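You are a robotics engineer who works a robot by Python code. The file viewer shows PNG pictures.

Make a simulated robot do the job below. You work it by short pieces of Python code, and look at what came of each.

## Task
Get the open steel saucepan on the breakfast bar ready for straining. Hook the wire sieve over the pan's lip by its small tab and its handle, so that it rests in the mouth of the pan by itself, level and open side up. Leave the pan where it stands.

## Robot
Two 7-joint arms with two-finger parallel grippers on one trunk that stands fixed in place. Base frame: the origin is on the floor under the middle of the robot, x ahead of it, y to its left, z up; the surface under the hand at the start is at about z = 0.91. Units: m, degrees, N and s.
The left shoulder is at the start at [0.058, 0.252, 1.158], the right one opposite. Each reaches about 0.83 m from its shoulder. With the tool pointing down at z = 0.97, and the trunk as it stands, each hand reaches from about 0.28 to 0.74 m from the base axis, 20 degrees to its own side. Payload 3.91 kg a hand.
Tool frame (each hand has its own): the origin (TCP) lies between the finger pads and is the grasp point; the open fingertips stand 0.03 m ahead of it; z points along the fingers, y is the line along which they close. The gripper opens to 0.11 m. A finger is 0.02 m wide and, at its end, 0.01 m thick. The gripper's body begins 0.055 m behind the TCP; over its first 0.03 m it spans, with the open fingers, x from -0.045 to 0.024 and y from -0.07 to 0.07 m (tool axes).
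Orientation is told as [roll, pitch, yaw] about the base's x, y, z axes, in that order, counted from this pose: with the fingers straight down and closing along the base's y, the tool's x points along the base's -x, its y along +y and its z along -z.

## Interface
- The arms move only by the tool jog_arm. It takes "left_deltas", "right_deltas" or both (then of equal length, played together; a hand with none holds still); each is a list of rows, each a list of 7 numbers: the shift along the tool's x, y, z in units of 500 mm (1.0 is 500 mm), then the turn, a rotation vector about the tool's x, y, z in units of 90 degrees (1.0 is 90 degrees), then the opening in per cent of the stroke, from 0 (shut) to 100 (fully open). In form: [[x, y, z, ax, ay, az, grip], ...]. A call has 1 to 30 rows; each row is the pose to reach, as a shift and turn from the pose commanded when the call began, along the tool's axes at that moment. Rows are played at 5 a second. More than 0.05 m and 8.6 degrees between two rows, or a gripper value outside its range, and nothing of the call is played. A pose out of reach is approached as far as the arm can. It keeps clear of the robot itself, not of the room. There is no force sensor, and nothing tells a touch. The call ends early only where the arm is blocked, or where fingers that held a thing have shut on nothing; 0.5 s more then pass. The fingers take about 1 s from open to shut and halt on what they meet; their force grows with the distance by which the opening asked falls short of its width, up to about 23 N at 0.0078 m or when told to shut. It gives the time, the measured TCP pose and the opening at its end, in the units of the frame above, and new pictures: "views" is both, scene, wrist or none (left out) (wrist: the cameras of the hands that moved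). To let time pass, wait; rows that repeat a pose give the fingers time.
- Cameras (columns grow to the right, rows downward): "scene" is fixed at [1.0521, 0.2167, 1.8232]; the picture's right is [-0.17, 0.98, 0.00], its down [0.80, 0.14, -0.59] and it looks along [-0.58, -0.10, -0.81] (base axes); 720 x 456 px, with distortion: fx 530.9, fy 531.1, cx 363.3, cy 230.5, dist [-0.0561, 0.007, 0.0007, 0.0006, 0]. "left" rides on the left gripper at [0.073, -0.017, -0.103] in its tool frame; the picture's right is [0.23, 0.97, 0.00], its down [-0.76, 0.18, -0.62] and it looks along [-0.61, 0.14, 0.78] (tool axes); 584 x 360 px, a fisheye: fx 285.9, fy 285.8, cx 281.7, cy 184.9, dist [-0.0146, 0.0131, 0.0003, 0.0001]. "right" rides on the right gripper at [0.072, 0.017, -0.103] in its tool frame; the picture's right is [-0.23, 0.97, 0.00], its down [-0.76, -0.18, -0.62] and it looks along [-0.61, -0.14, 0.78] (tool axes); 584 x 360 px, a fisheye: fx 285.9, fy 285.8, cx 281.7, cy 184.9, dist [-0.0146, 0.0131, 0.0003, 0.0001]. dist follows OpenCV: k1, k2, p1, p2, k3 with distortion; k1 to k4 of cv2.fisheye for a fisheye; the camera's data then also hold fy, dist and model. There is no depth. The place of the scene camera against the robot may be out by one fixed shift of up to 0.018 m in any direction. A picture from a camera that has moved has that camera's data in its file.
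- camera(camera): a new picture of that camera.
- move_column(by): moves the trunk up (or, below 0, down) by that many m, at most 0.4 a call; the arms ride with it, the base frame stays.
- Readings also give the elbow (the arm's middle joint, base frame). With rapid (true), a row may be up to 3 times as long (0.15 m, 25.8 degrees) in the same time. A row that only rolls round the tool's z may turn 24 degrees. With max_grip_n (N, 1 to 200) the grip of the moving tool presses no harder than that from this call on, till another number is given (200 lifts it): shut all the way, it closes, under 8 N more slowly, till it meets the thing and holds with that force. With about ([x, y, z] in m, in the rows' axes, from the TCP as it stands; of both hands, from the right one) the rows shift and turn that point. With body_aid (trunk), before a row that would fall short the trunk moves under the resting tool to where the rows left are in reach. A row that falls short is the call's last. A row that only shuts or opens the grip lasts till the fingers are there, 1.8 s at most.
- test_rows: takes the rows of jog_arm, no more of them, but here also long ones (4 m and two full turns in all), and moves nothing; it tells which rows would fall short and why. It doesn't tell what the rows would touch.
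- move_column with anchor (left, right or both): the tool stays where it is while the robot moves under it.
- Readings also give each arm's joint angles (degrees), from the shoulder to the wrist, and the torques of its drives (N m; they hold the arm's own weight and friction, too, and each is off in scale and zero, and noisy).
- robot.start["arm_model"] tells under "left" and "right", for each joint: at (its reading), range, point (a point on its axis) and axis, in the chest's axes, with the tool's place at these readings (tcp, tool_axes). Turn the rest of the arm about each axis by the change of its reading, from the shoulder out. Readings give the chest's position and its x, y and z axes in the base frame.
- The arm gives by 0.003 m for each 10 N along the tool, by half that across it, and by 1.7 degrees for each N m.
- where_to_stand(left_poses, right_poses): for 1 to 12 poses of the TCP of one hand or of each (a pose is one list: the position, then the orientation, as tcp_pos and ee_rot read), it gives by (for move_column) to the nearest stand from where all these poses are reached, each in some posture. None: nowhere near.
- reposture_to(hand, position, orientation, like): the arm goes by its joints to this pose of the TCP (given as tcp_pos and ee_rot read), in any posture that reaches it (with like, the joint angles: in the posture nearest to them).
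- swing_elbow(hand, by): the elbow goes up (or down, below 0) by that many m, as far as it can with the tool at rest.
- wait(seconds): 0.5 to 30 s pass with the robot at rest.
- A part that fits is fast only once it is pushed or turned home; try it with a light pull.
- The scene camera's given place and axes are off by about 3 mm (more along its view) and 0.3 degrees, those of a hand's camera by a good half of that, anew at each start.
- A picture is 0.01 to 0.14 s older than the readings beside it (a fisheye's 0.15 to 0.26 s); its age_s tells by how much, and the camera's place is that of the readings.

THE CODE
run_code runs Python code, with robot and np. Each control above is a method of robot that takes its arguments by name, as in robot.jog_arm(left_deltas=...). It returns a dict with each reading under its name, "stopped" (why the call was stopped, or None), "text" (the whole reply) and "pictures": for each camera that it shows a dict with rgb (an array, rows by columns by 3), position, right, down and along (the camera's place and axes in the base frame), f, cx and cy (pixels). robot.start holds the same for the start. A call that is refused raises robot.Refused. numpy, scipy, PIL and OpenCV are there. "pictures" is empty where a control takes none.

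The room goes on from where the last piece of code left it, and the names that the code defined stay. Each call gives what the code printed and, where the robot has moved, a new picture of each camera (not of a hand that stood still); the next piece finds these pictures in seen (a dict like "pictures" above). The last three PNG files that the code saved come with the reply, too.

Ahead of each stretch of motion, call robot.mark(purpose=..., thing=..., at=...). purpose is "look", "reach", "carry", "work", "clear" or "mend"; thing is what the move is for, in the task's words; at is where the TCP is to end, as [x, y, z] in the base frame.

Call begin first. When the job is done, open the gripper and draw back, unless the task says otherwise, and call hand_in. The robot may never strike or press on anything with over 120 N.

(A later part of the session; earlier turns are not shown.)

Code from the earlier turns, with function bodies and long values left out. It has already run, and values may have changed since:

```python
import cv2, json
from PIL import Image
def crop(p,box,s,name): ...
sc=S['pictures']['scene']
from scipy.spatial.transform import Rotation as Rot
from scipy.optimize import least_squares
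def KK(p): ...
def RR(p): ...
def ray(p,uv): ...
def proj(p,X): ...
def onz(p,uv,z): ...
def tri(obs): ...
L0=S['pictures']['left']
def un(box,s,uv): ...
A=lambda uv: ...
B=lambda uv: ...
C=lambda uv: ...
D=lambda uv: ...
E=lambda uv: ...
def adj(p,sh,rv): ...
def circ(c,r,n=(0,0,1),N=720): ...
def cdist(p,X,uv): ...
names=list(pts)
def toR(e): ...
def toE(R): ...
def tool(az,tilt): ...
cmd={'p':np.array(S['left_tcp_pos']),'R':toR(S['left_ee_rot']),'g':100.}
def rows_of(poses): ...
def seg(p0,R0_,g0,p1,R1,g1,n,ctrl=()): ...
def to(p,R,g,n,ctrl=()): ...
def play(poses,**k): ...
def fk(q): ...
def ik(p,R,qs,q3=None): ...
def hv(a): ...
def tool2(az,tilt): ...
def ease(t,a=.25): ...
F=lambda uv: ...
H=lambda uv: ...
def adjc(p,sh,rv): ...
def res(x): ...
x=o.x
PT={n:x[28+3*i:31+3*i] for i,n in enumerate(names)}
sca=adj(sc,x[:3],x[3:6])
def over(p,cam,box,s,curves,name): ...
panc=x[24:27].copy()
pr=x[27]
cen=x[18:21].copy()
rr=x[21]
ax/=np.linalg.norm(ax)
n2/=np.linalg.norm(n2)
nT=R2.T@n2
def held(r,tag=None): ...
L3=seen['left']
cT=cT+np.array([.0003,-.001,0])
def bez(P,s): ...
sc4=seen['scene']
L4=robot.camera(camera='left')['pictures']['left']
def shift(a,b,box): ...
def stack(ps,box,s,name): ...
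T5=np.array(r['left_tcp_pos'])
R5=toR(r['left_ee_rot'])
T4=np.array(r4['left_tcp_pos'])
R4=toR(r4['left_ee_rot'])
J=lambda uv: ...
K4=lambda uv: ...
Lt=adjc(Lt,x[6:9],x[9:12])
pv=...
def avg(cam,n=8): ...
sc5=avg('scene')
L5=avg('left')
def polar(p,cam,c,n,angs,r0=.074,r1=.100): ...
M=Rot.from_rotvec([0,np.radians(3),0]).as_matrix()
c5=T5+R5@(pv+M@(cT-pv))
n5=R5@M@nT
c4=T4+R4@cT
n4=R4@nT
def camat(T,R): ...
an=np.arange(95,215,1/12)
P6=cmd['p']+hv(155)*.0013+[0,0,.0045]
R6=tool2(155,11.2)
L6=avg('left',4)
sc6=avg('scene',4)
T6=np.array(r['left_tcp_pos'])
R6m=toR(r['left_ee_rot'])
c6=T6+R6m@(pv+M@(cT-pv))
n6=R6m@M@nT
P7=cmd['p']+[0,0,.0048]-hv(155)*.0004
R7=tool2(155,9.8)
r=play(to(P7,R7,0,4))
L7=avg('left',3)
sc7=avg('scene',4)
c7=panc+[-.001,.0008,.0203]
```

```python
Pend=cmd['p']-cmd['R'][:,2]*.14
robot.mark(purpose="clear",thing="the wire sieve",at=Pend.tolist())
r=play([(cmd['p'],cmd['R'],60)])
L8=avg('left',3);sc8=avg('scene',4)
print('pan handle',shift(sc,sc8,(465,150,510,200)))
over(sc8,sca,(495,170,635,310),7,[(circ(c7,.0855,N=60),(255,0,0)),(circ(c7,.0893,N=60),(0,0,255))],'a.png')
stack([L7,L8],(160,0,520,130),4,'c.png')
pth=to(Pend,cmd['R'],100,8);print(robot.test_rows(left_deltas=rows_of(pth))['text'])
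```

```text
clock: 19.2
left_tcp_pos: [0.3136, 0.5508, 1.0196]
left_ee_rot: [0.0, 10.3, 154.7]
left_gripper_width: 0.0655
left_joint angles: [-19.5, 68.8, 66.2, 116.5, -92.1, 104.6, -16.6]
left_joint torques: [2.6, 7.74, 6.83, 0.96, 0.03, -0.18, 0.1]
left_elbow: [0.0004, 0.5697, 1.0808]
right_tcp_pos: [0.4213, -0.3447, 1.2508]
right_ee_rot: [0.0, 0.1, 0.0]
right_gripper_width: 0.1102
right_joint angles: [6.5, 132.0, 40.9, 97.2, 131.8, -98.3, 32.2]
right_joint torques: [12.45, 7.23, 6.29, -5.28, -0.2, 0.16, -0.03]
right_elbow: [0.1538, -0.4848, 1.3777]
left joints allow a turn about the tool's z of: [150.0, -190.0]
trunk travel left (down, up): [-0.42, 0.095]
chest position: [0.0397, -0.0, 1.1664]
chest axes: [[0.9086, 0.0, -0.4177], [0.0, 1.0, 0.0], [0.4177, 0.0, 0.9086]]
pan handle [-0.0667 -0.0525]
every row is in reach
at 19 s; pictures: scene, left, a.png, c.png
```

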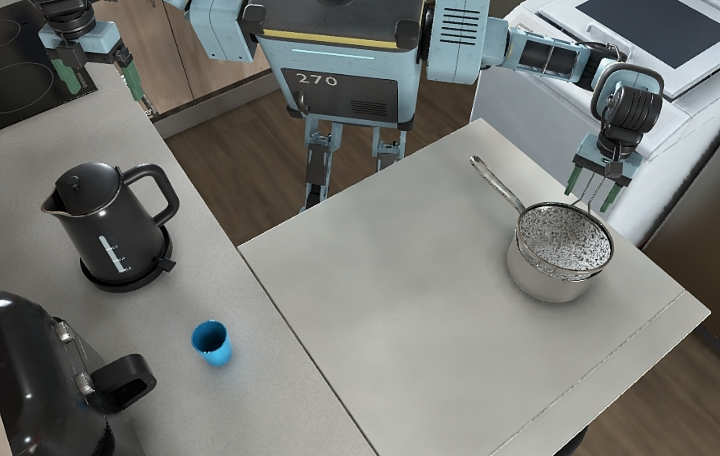

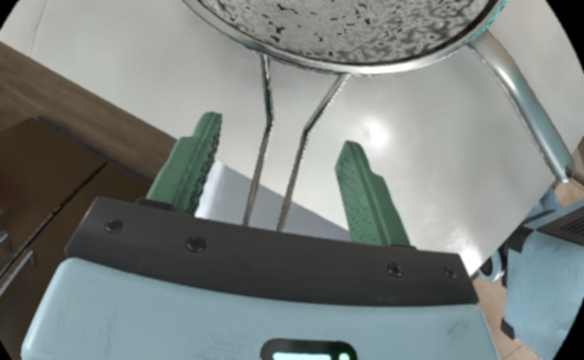

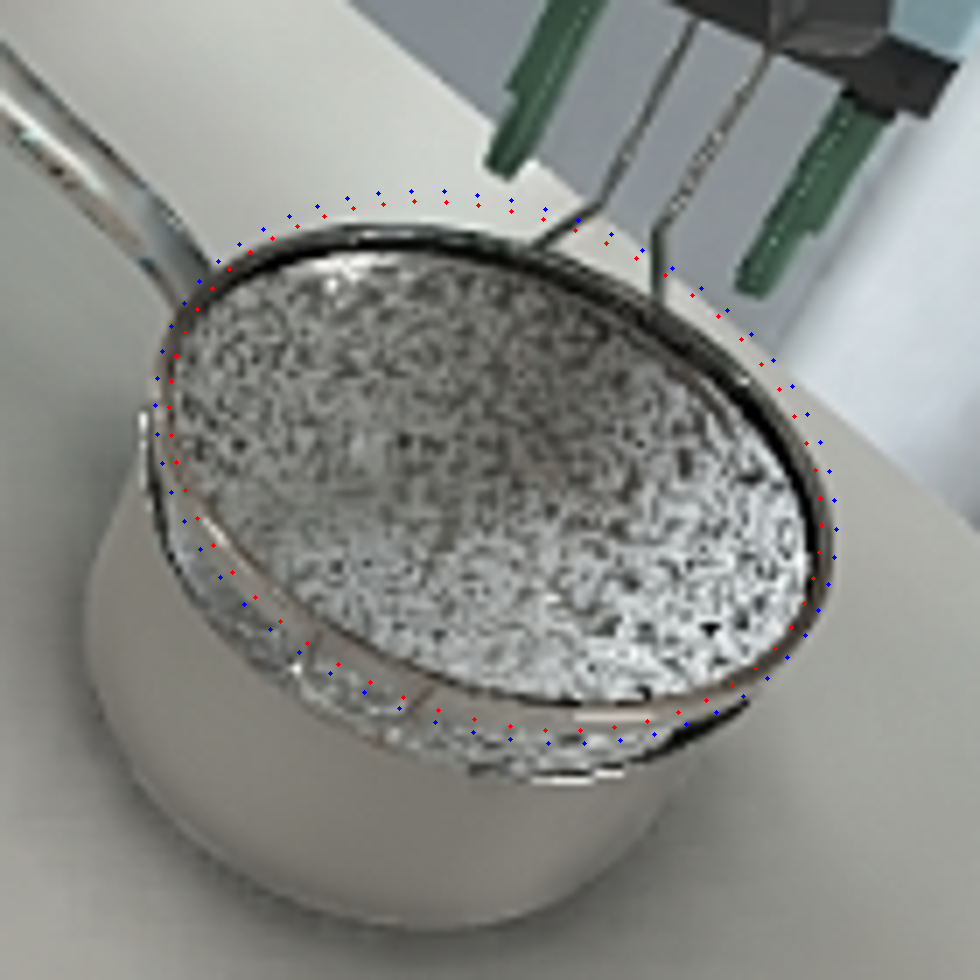

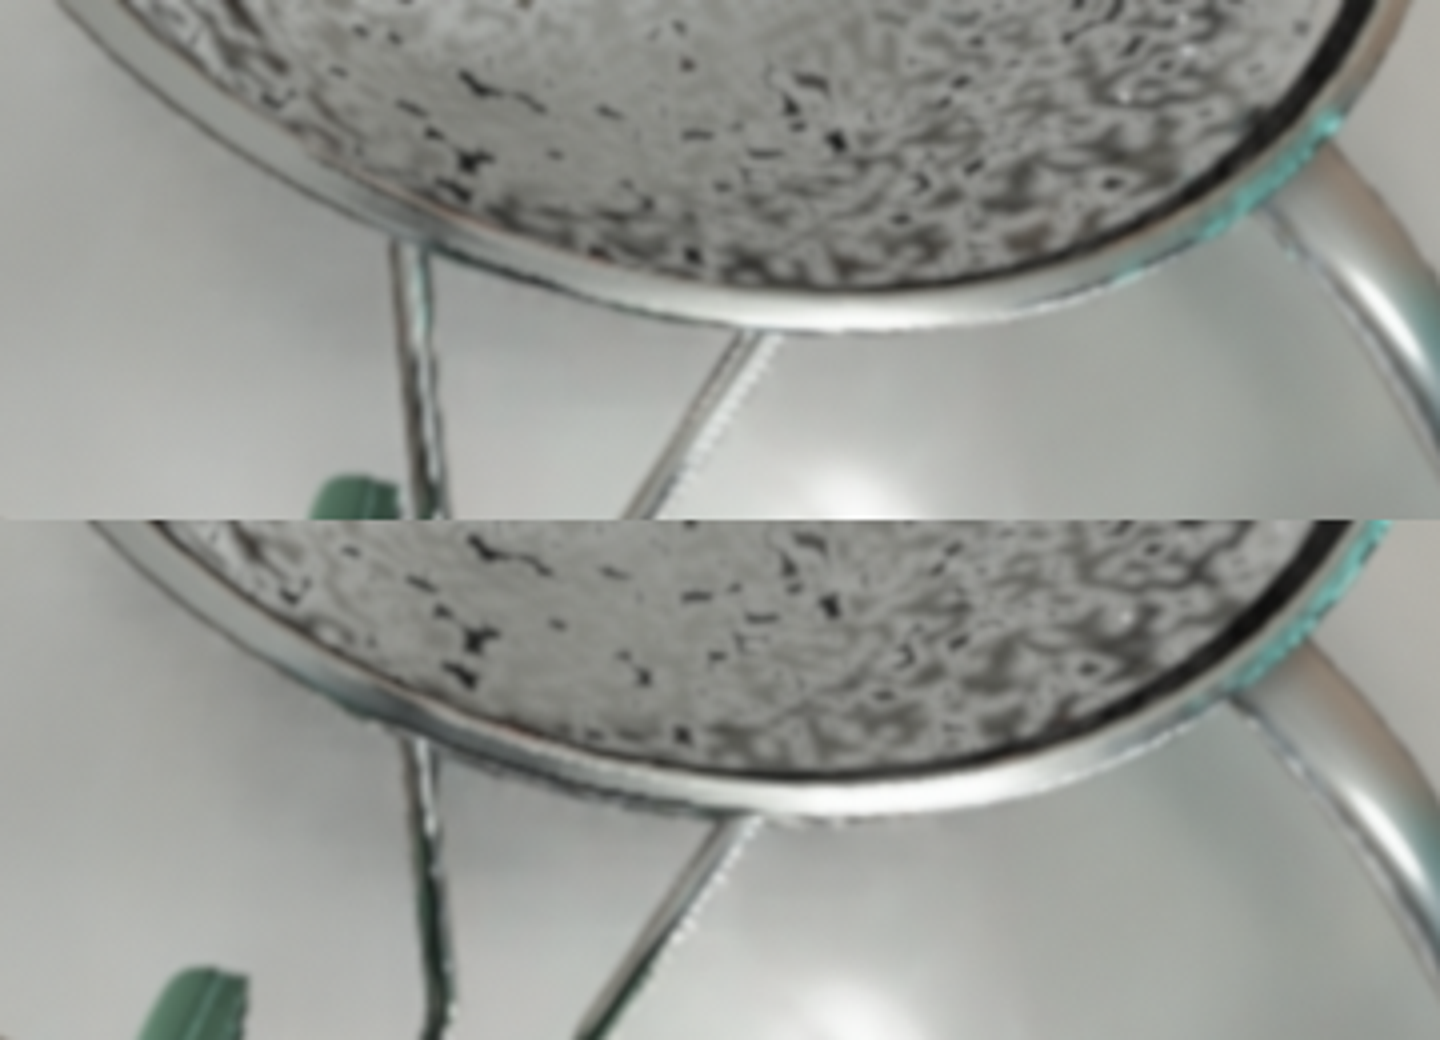

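```python
r8=r;T8=np.array(r['left_tcp_pos']);R8=toR(r['left_ee_rot'])
L8=avg('left',6);sc8=avg('scene',8)
crop(sc8,(495,160,635,300),8,'a.png');crop(L8,(170,0,520,240),4,'b.png');crop(L7,(170,0,520,240),4,'c.png')
```

```text
at 19 s; pictures: a.png, b.png, c.png
```

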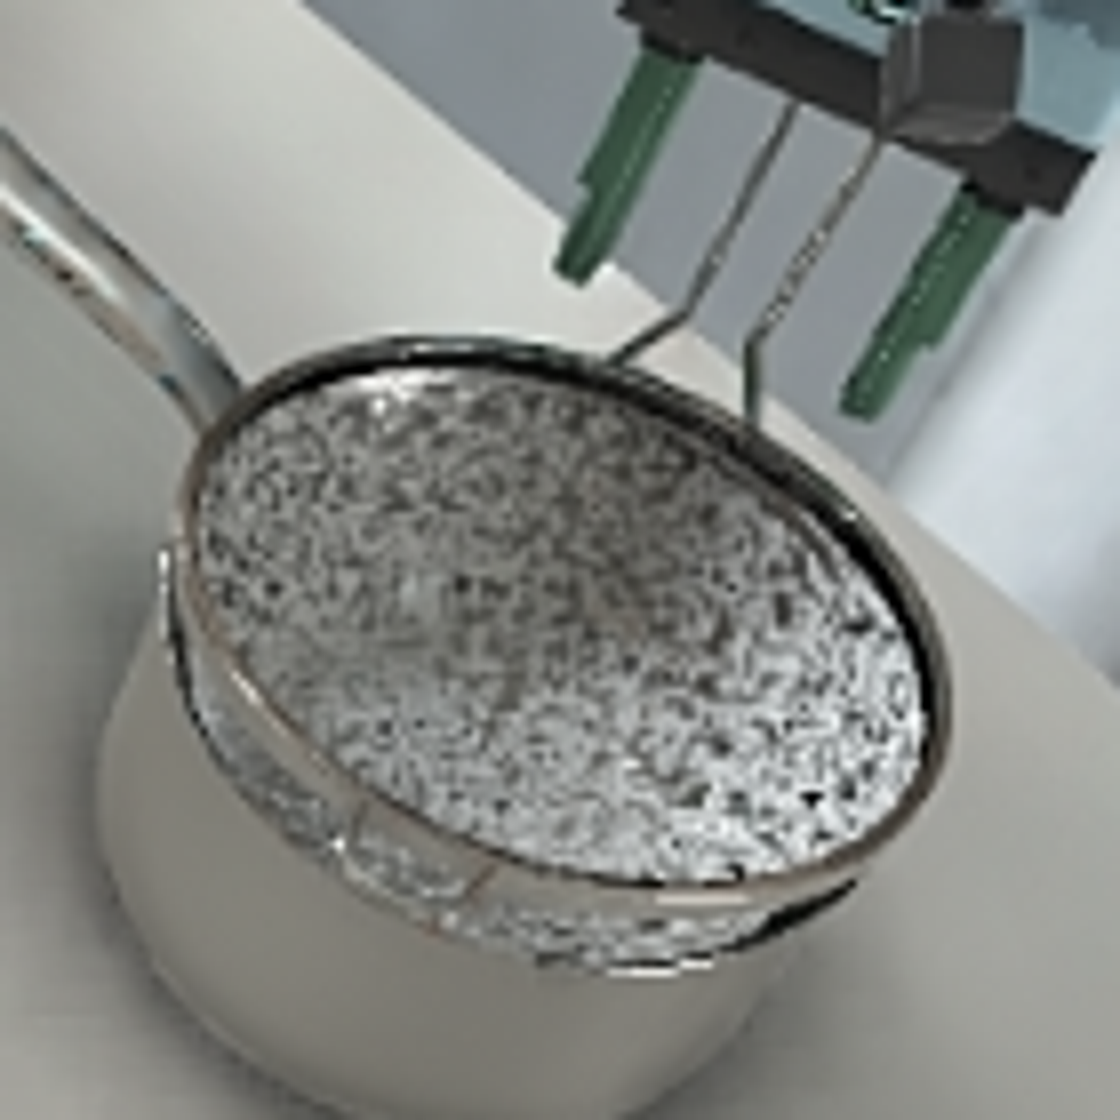

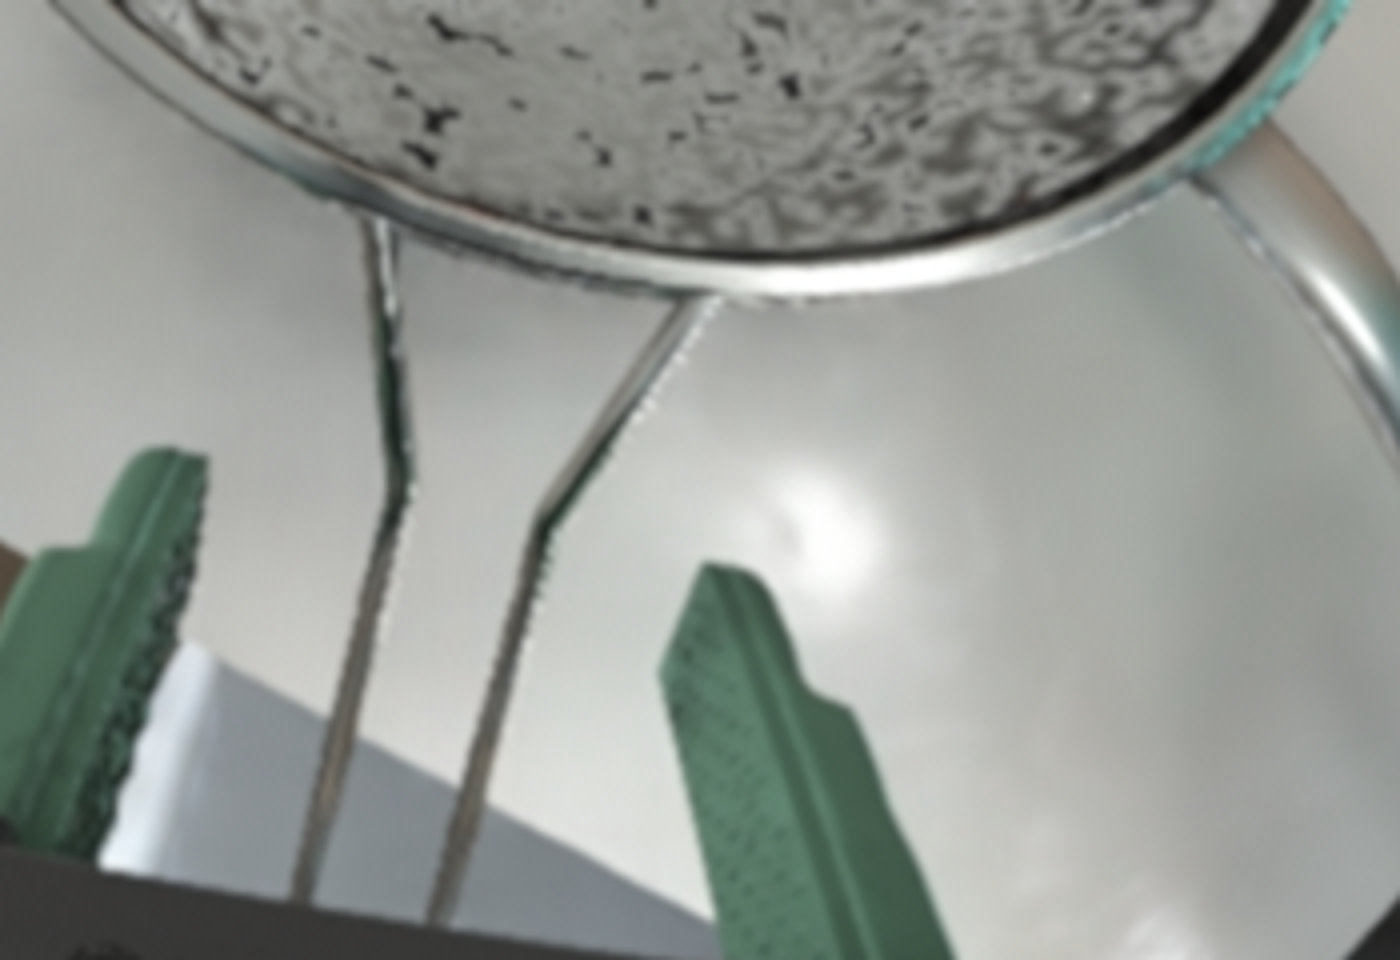

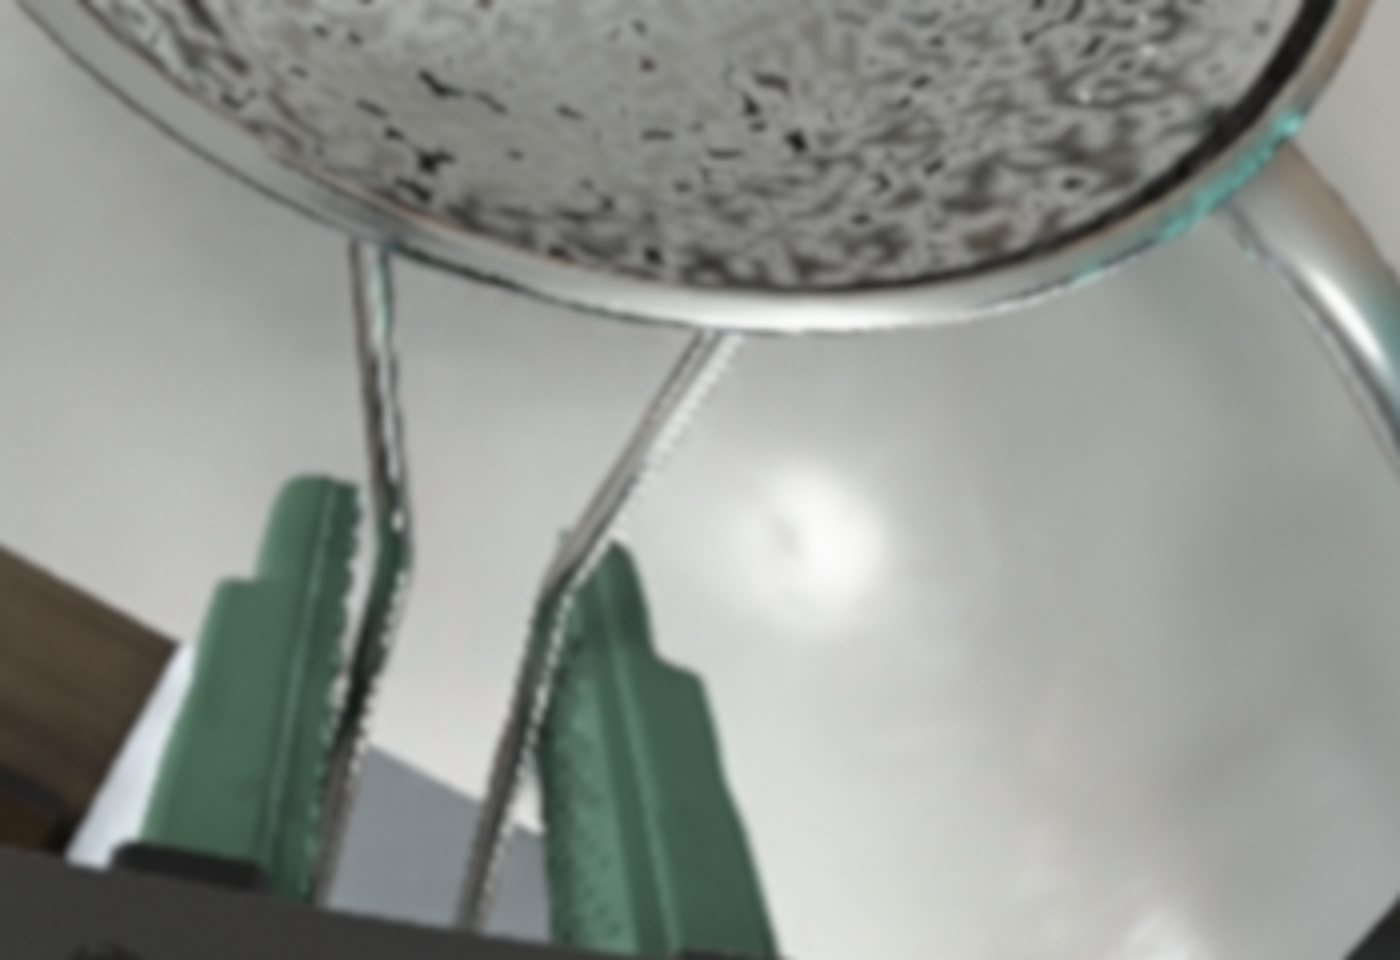

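```python
# sieve model: x toward handle, z up, origin ring top centre
ex=-(ax-n2*(ax@n2));ex=-ex/np.linalg.norm(ex);B0=np.c_[ex,np.cross(n2,ex),n2]
for n in names[:6]:print(n,B0.T@(PT[n]-cen))
MD={'n1':(.119,.0088,0),'n2':(.119,-.0088,0),'r1':(.0877,.0183,0),'r2':(.0877,-.0183,0)}
def sR(a): return Rot.from_euler('xyz',a,degrees=True).as_matrix()
def fitpose(cam,outs,ins,hout,kp_s,kp_h,y0=None):
    def f(y):
        R=sR(y[3:]);c=y[:3];n=R[:,2]
        rs=[cdist(sca,circ(c,.0893,n),outs)/.5,cdist(sca,circ(c,.0857,n),ins)/.5]
        if hout is not None: rs.append(cdist(cam,circ(c,.0895,n),hout)/1.)
        for k,v in kp_s.items():rs.append((proj(sca,c+R@MD[k])-v)/.7)
        for k,v in kp_h.items():rs.append((proj(cam,c+R@MD[k])-v)/1.5)
        return np.concatenate(rs)
    o=least_squares(f,np.r_[panc+[0,0,.02],0,0,155] if y0 is None else y0,x_scale=[.001]*3+[1]*3)
    y=o.x;d=y[:3]-panc;print('cost %.1f'%o.cost,'along,side,up',np.array([d@hv(155),d@hv(245),d[2]]),'roll,pitch,az',y[3:].round(1));return y
J8=lambda uv:un((495,160),8,uv);K8=lambda uv:un((170,0),4,uv)
y8=fitpose(camat(T8,R8),J8([(450,334),(340,347),(250,388),(190,465),(560,347),(690,392),(820,475),(910,575),(952,690),(935,790)]),J8([(215,620),(290,725),(400,808),(520,862),(660,883),(790,868)]),
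 K8([(48,2),(150,90),(270,168),(550,268),(800,297),(1000,264),(1150,197),(1270,112),(1352,8)]),
 dict(n1=J8((684,316)),n2=J8((753,347)),r1=J8((612,362)),r2=J8((753,428))),dict(n1=K8((543,524)),n2=K8((400,490)),r1=K8((702,296)),r2=K8((379,220))))
y7=fitpose(camat(T8,R8),J([(420,195),(320,208),(230,254),(168,330),(520,206),(630,250),(730,320),(800,410),(835,525)]),J([(270,610),(360,673),(460,712),(570,726),(680,708)]),
 K8([(15,2),(150,125),(270,198),(550,302),(800,333),(1000,307),(1150,245),(1290,140),(1372,10)]),{},dict(n1=K8((552,595)),n2=K8((393,555)),r1=K8((722,334)),r2=K8((370,243))))
```

```text
hend [ 0.2349 -0.0017 -0.0009]
n1 [ 0.1191  0.0068 -0.0006]
n2 [ 0.1185 -0.0109  0.0001]
r1 [ 0.0881  0.0173 -0.0001]
r2 [ 0.0879 -0.0192 -0.0015]
tab [-0.1123 -0.0017  0.0019]
cost 16.3 along,side,up [ 0.002  -0.0005  0.0191] roll,pitch,az [ -1.1   8.7 154.6]
cost 11.4 along,side,up [ 0.0035 -0.0008  0.0184] roll,pitch,az [  0.7   0.9 154.6]
at 19 s; pictures: none, as the robot has not moved
```

```python
crop(L4,(430,30,570,190),7,'a.png');crop(L8,(444,20,584,200),6,'b.png');crop(sc8,(460,145,540,225),13,'c.png')
```

```text
at 19 s; pictures: a.png, b.png, c.png
```

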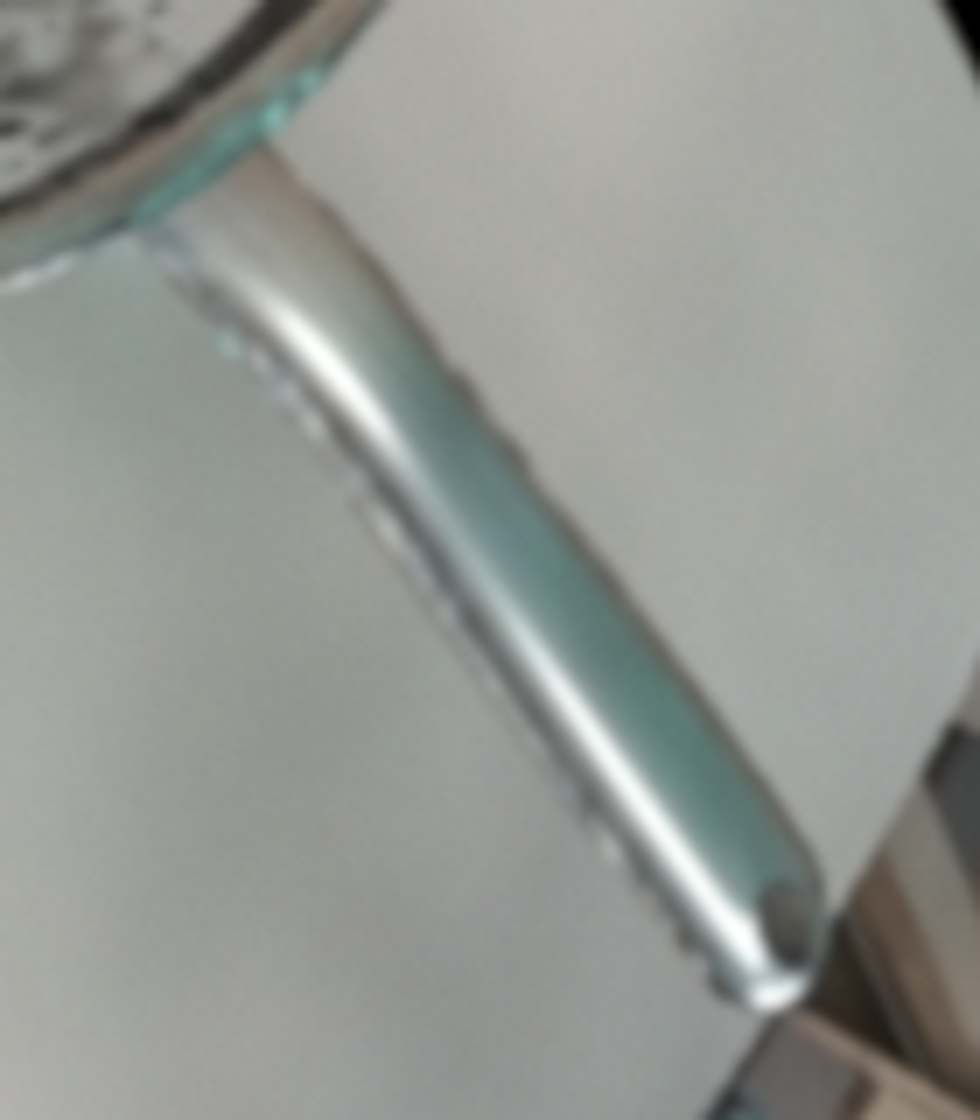

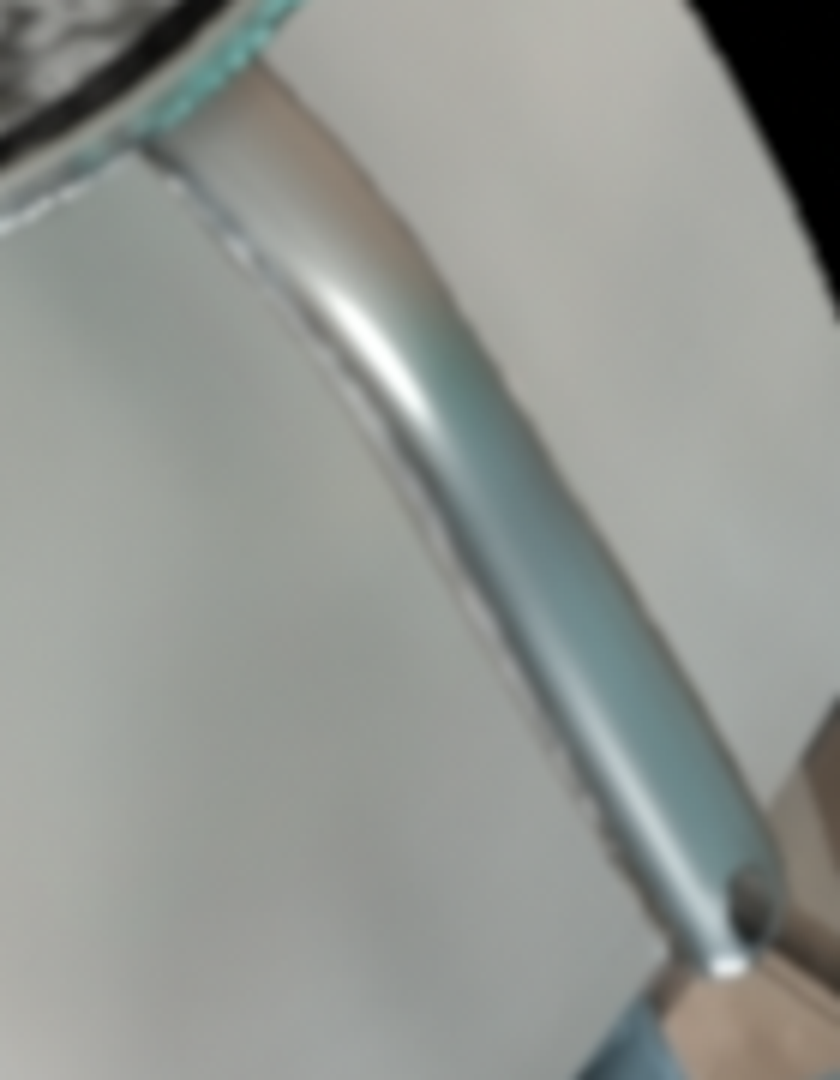

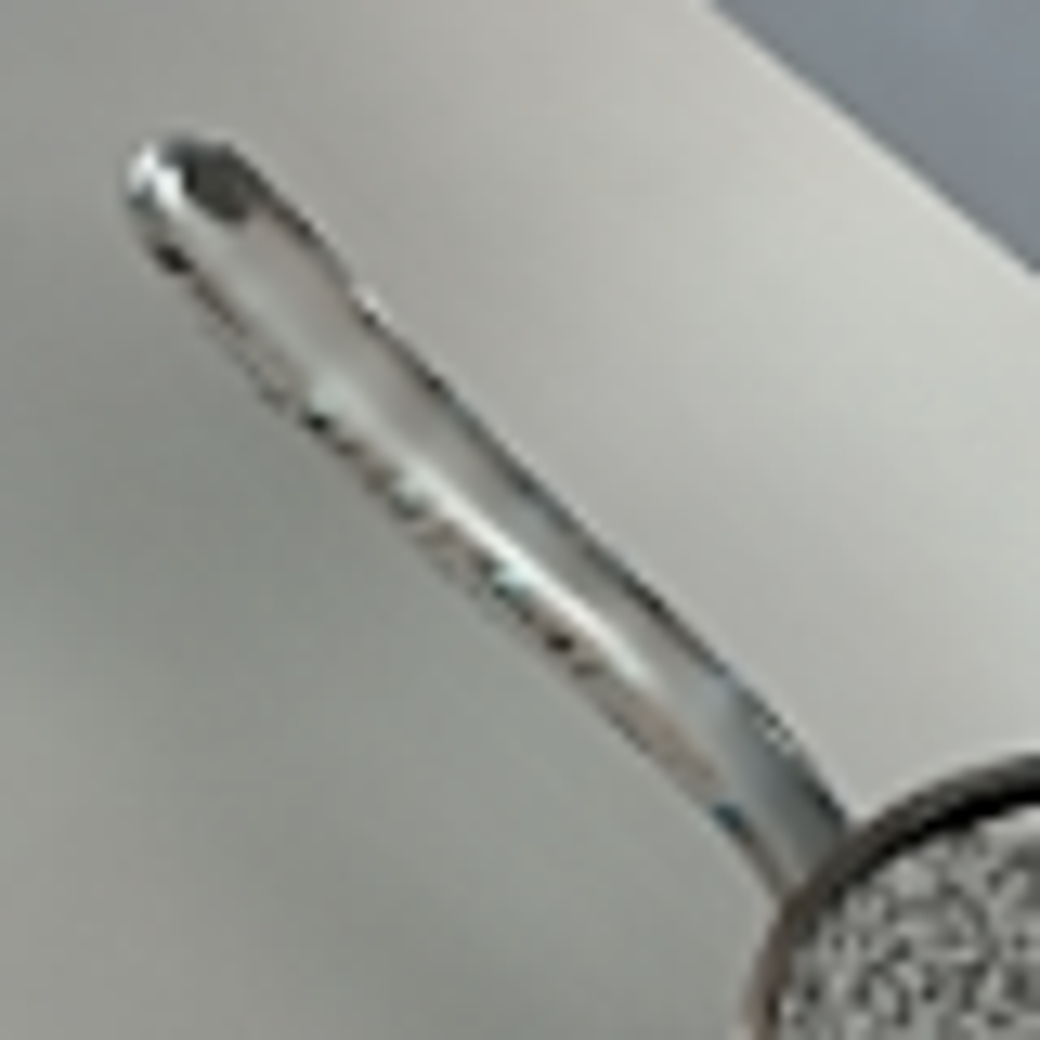

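```python
L0a=adjc(L0,x[6:9],x[9:12]);C4=camat(T4,R4);C8=camat(T8,R8)
a4=lambda uv:un((430,30),7,uv);a8=lambda uv:un((444,20),6,uv);aS=lambda uv:un((460,145),13,uv)
hole=tri([(sca,aS((213,185))),(C4,a4((783,925))),(C8,a8((749,905))),(L0a,C((560,93)))]);print('hole',hole)
tip=tri([(sca,aS((148,148))),(C4,a4((790,1005))),(C8,a8((735,975))),(L0a,C((548,55)))]);print('tip',tip)
d=hole[0]-panc;azp=np.degrees(np.arctan2(d[1],d[0]))%360;print(azp,np.linalg.norm(d[:2]))
e1=hv(azp);e2=hv(azp+90)
sil=[(sca,aS([(250,160),(330,250),(430,370),(540,490),(660,605),(770,705),(850,820)])),(sca,aS([(145,250),(270,400),(400,525),(520,635),(640,745),(730,845),(780,915)])),
(C4,a4([(815,865),(720,720),(620,590),(520,460),(420,315),(345,220),(272,148)])),(C4,a4([(700,975),(600,845),(500,715),(400,575),(300,440),(220,345),(140,240)])),
(C8,a8([(775,840),(690,680),(600,535),(510,390),(410,235),(330,135),(265,65)])),(C8,a8([(660,940),(570,800),(490,665),(410,520),(320,375),(230,260),(145,160)])),
(L0a,C([(595,70),(640,145),(690,225),(730,295),(770,365)])),(L0a,C([(535,110),(580,175),(630,250),(690,335),(735,410)]))]
import matplotlib
matplotlib.use('Agg');import matplotlib.pyplot as plt
fig,axs=plt.subplots(2,3,figsize=(15,10))
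for axx,s in zip(axs.flat,(.115,.135,.16,.185,.21,.23)):
    for j,(cam,uv) in enumerate(sil):
        Ls=[]
        for z in np.linspace(.97,1.03,7):
            X=onz(cam,uv,z)-panc;a=X@e1;b=X@e2;i=np.argsort(a);Ls.append((np.interp(s,a[i],b[i])*1000,(z-panc[2])*1000))
        axx.plot(*np.array(Ls).T,color='rgbk'[j//2])
    axx.set_title(s);axx.set_xlim(-25,25);axx.set_ylim(-25,25);axx.grid();axx.set_aspect(1)
plt.tight_layout();plt.savefig('a.png',dpi=80)
```

```text
hole (array([0.2602, 0.3215, 1.0056]), [array([-0.3,  0.3]), array([1.4, 0.3]), array([ 0. , -1.3]), array([ 1.5, -0.8])])
tip (array([0.2476, 0.3136, 1.0024]), [array([ 1. , -0.6]), array([ 0.6, -1.5]), array([ 1. , -3.4]), array([ 0.5, -2.5])])
223.86963602949484 0.24613174691481676
Traceback (most recent call last):
  File "code25", line 11, in <module>
    import matplotlib
ModuleNotFoundError: No module named 'matplotlib'
at 19 s; pictures: none, as the robot has not moved
```

```python
tiles=[]
for s in (.115,.135,.16,.185,.21,.23):
    im=np.full((500,500,3),255,np.uint8)
    for k in range(0,500,50):cv2.line(im,(k,0),(k,499),(120,120,120) if k in(0,250) else (220,220,220));cv2.line(im,(0,k),(499,k),(120,120,120) if k in(0,250) else (220,220,220))
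    for j,(cam,uv) in enumerate(sil):
        Ls=[]
        for z in np.linspace(.97,1.03,7):
            X=onz(cam,uv,z)-panc;a=X@e1;b=X@e2;i=np.argsort(a);Ls.append((250+np.interp(s,a[i],b[i])*1e4,250-(z-panc[2])*1e4))
        cv2.polylines(im,[np.int32(Ls)],False,[(255,0,0),(0,160,0),(0,0,255),(0,0,0)][j//2],2,cv2.LINE_AA)
    cv2.putText(im,str(s)+' (5mm grid)',(10,30),0,.8,(0,0,0),2);tiles.append(im)
Image.fromarray(np.vstack([np.hstack(tiles[:3]),np.hstack(tiles[3:])])).save('a.png')
for s in (.119,.135,.15):print(s,R8.T@(y8[:3]+sR(y8[3:])@[s,0,0]-T8))
```

```text
0.119 [ 0.0141 -0.0005  0.0208]
0.135 [-0.0018 -0.0006  0.0204]
0.15 [-0.0168 -0.0006  0.0199]
at 19 s; pictures: a.png
```

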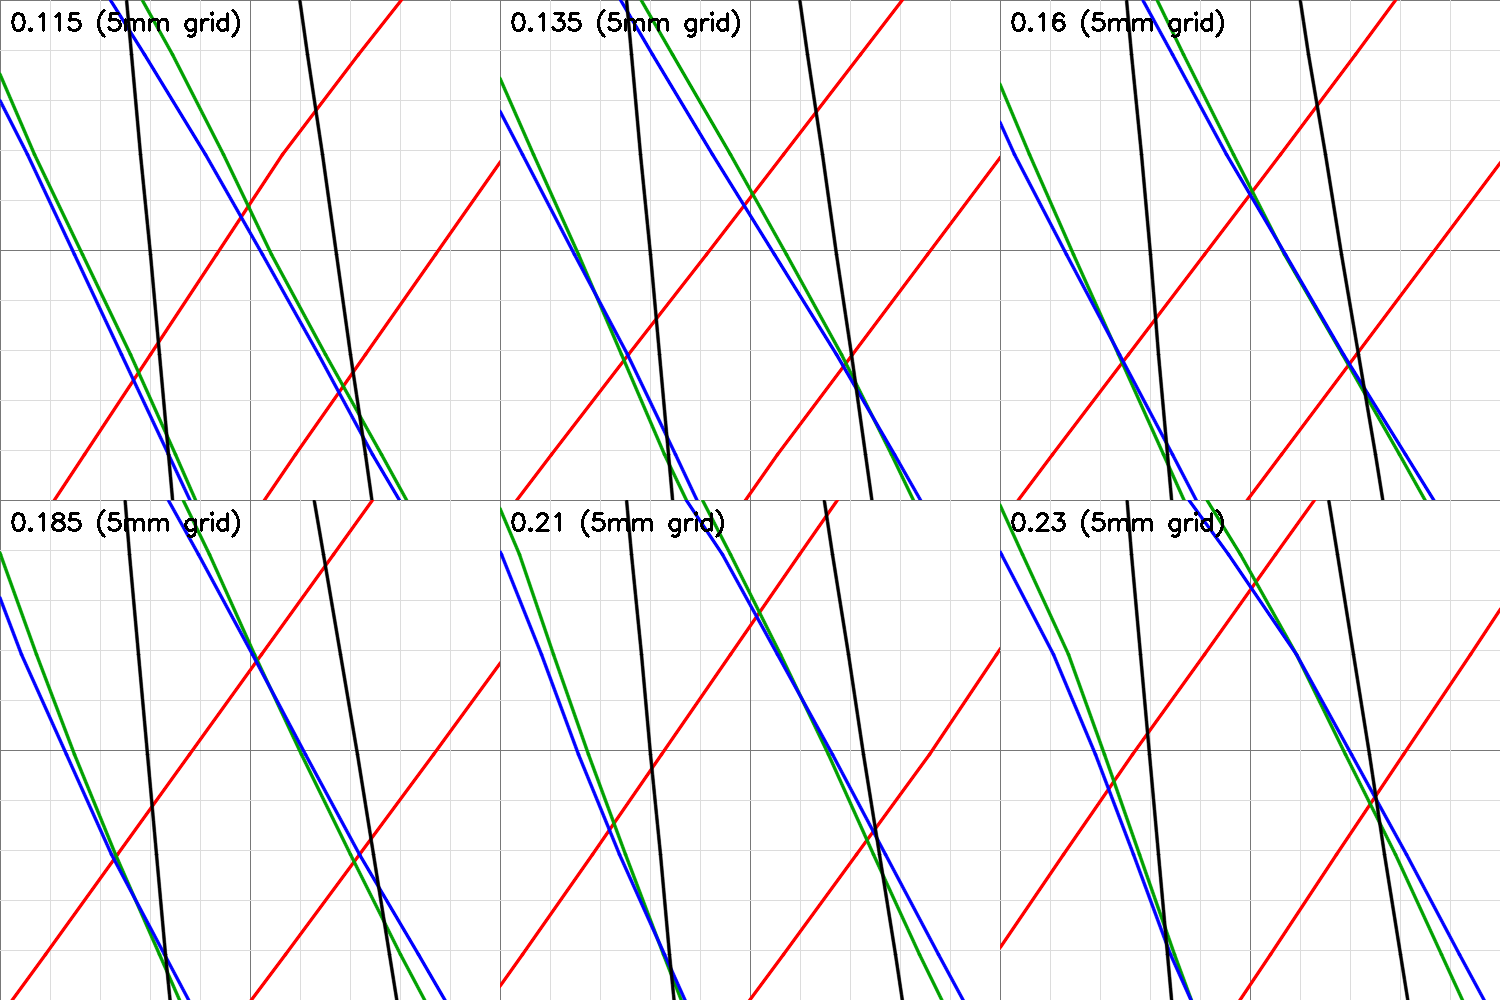

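```python
axis=panc+hv(155)*.0022-hv(245)*.0006
Pg=cmd['p']+cmd['R'][:,2]*.004;Rg2=cmd['R'].copy()
Rs8=sR([0,y8[4],155.]);c8=y8[:3]+(cmd['p']-T8)
pS=Rs8.T@(Pg-c8);RS=Rs8.T@Rg2;print(pS,cmd['p']-T8)
def toolfor(c,pitch,a):
    Rs=sR([0,pitch,a]);return c+Rs@pS,Rs@RS
d=hole[0]-axis;azp=np.degrees(np.arctan2(d[1],d[0]))%360;print(azp)
N=18;path=[]
for i in range(1,N+1):
    s1=ease(min(1,i/6),.5);s2=ease(max(0,(i-3)/(N-3)),.35)
    c=c8+(axis+[0,0,.036]-c8)*s1
    path.append((*toolfor(c,y8[4]*(1-s1),155+(azp-155)*s2),0))
Pf,Rf=toolfor(axis+[0,0,.018],0,azp)
t=robot.test_rows(left_deltas=rows_of(path+[(Pf,Rf,0),(Pf+[0,0,.14],Rf,0)]))['text'];print(t,Pf,toE(Rf))
if 'every row' in t:
    robot.mark(purpose="mend",thing="the wire sieve: level it, with its handle in line with the pan's handle",at=Pf.tolist())
    r=play([((cmd['p']+Pg)/2,Rg2,45),(Pg,Rg2,30),(Pg,Rg2,0)])
```

```text
[ 0.1337 -0.0003  0.0164] [-0.0003 -0.0005 -0.0004]
224.39816538574757
every row is in reach [0.3402 0.4002 1.0349] [   0.        1.1259 -135.6018]
clock: 20.2
left_tcp_pos: [0.3145, 0.5499, 1.0145]
left_ee_rot: [-0.1, 10.0, 154.6]
left_gripper_width: 0.0256
left_joint angles: [-19.6, 68.8, 65.6, 116.4, -92.4, 104.1, -16.7]
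left_joint torques: [2.4, 8.25, 7.34, 0.89, 0.05, -0.18, 0.13]
left_elbow: [0.0004, 0.5697, 1.0808]
right_tcp_pos: [0.4214, -0.3446, 1.2508]
right_ee_rot: [0.0, 0.1, 0.0]
right_gripper_width: 0.1102
right_joint angles: [6.5, 132.0, 40.9, 97.2, 131.8, -98.3, 32.2]
right_joint torques: [12.81, 7.37, 6.38, -5.4, -0.2, 0.15, -0.03]
right_elbow: [0.1538, -0.4848, 1.3777]
left joints allow a turn about the tool's z of: [150.0, -190.0]
trunk travel left (down, up): [-0.42, 0.095]
chest position: [0.0398, 0.0001, 1.1663]
chest axes: [[0.9085, 0.0, -0.4178], [0.0, 1.0, -0.0001], [0.4178, 0.0001, 0.9085]]
at 20 s; pictures: scene, left
```

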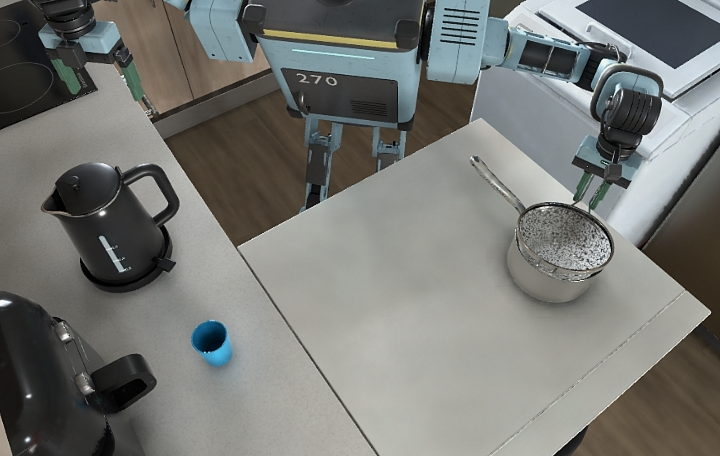

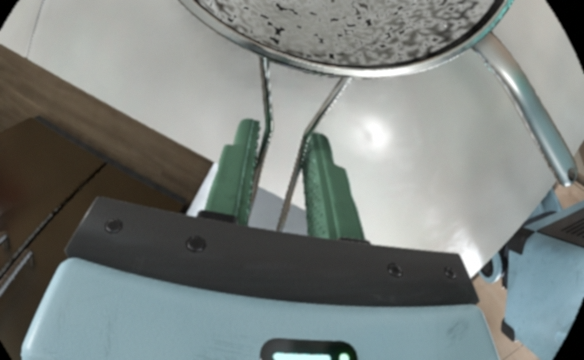

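```python
L9=seen['left']
r=play(path);r10=r;T10=np.array(r['left_tcp_pos']);R10=toR(r['left_ee_rot'])
L10=avg('left',4);sc10=avg('scene',4)
def sieve_from(T,R):
    Rs=R@RS.T;return T-Rs@pS,Rs
c10,Rs10=sieve_from(T10,R10);print(c10-axis,Rot.from_matrix(Rs10).as_euler('xyz',degrees=True))
over(sc10,sca,(455,120,635,310),6,[(circ(c10,.0857,Rs10[:,2],60),(255,0,0)),(circ(panc,.0885,N=60),(0,255,0))],'a.png')
crop(L10,(170,0,520,240),4,'b.png')
an=np.arange(164,284,1/12);C10=camat(T10,R10)
Image.fromarray(np.vstack([polar(L10,C10,c10,Rs10[:,2],an),polar(L10,C10,axis,(0,0,1),an)])).save('c.png')
```

```text
clock: 24.2
left_tcp_pos: [0.342, 0.4014, 1.0538]
left_ee_rot: [0.0, 1.1, -135.7]
left_gripper_width: 0.0256
left_joint angles: [-19.2, 93.1, 60.1, 129.9, -78.9, 100.9, 87.7]
left_joint torques: [6.01, 5.85, 7.33, -2.1, -0.29, 0.04, 0.06]
left_elbow: [0.1022, 0.586, 1.1783]
right_tcp_pos: [0.4217, -0.3447, 1.2507]
right_ee_rot: [0.0, 0.1, 0.0]
right_gripper_width: 0.1102
right_joint angles: [6.5, 132.0, 40.9, 97.2, 131.8, -98.3, 32.2]
right_joint torques: [12.4, 7.2, 6.42, -5.3, -0.16, 0.1, -0.05]
right_elbow: [0.1538, -0.4848, 1.3777]
left joints allow a turn about the tool's z of: [260.0, -80.0]
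trunk travel left (down, up): [-0.42, 0.095]
chest position: [0.04, -0.0001, 1.1663]
chest axes: [[0.9085, 0.0, -0.418], [0.0, 1.0, 0.0001], [0.418, -0.0001, 0.9085]]
[0.0019 0.001  0.0368] [   0.       -0.0259 -135.7   ]
at 24 s; pictures: scene, left, a.png, b.png, c.png
```

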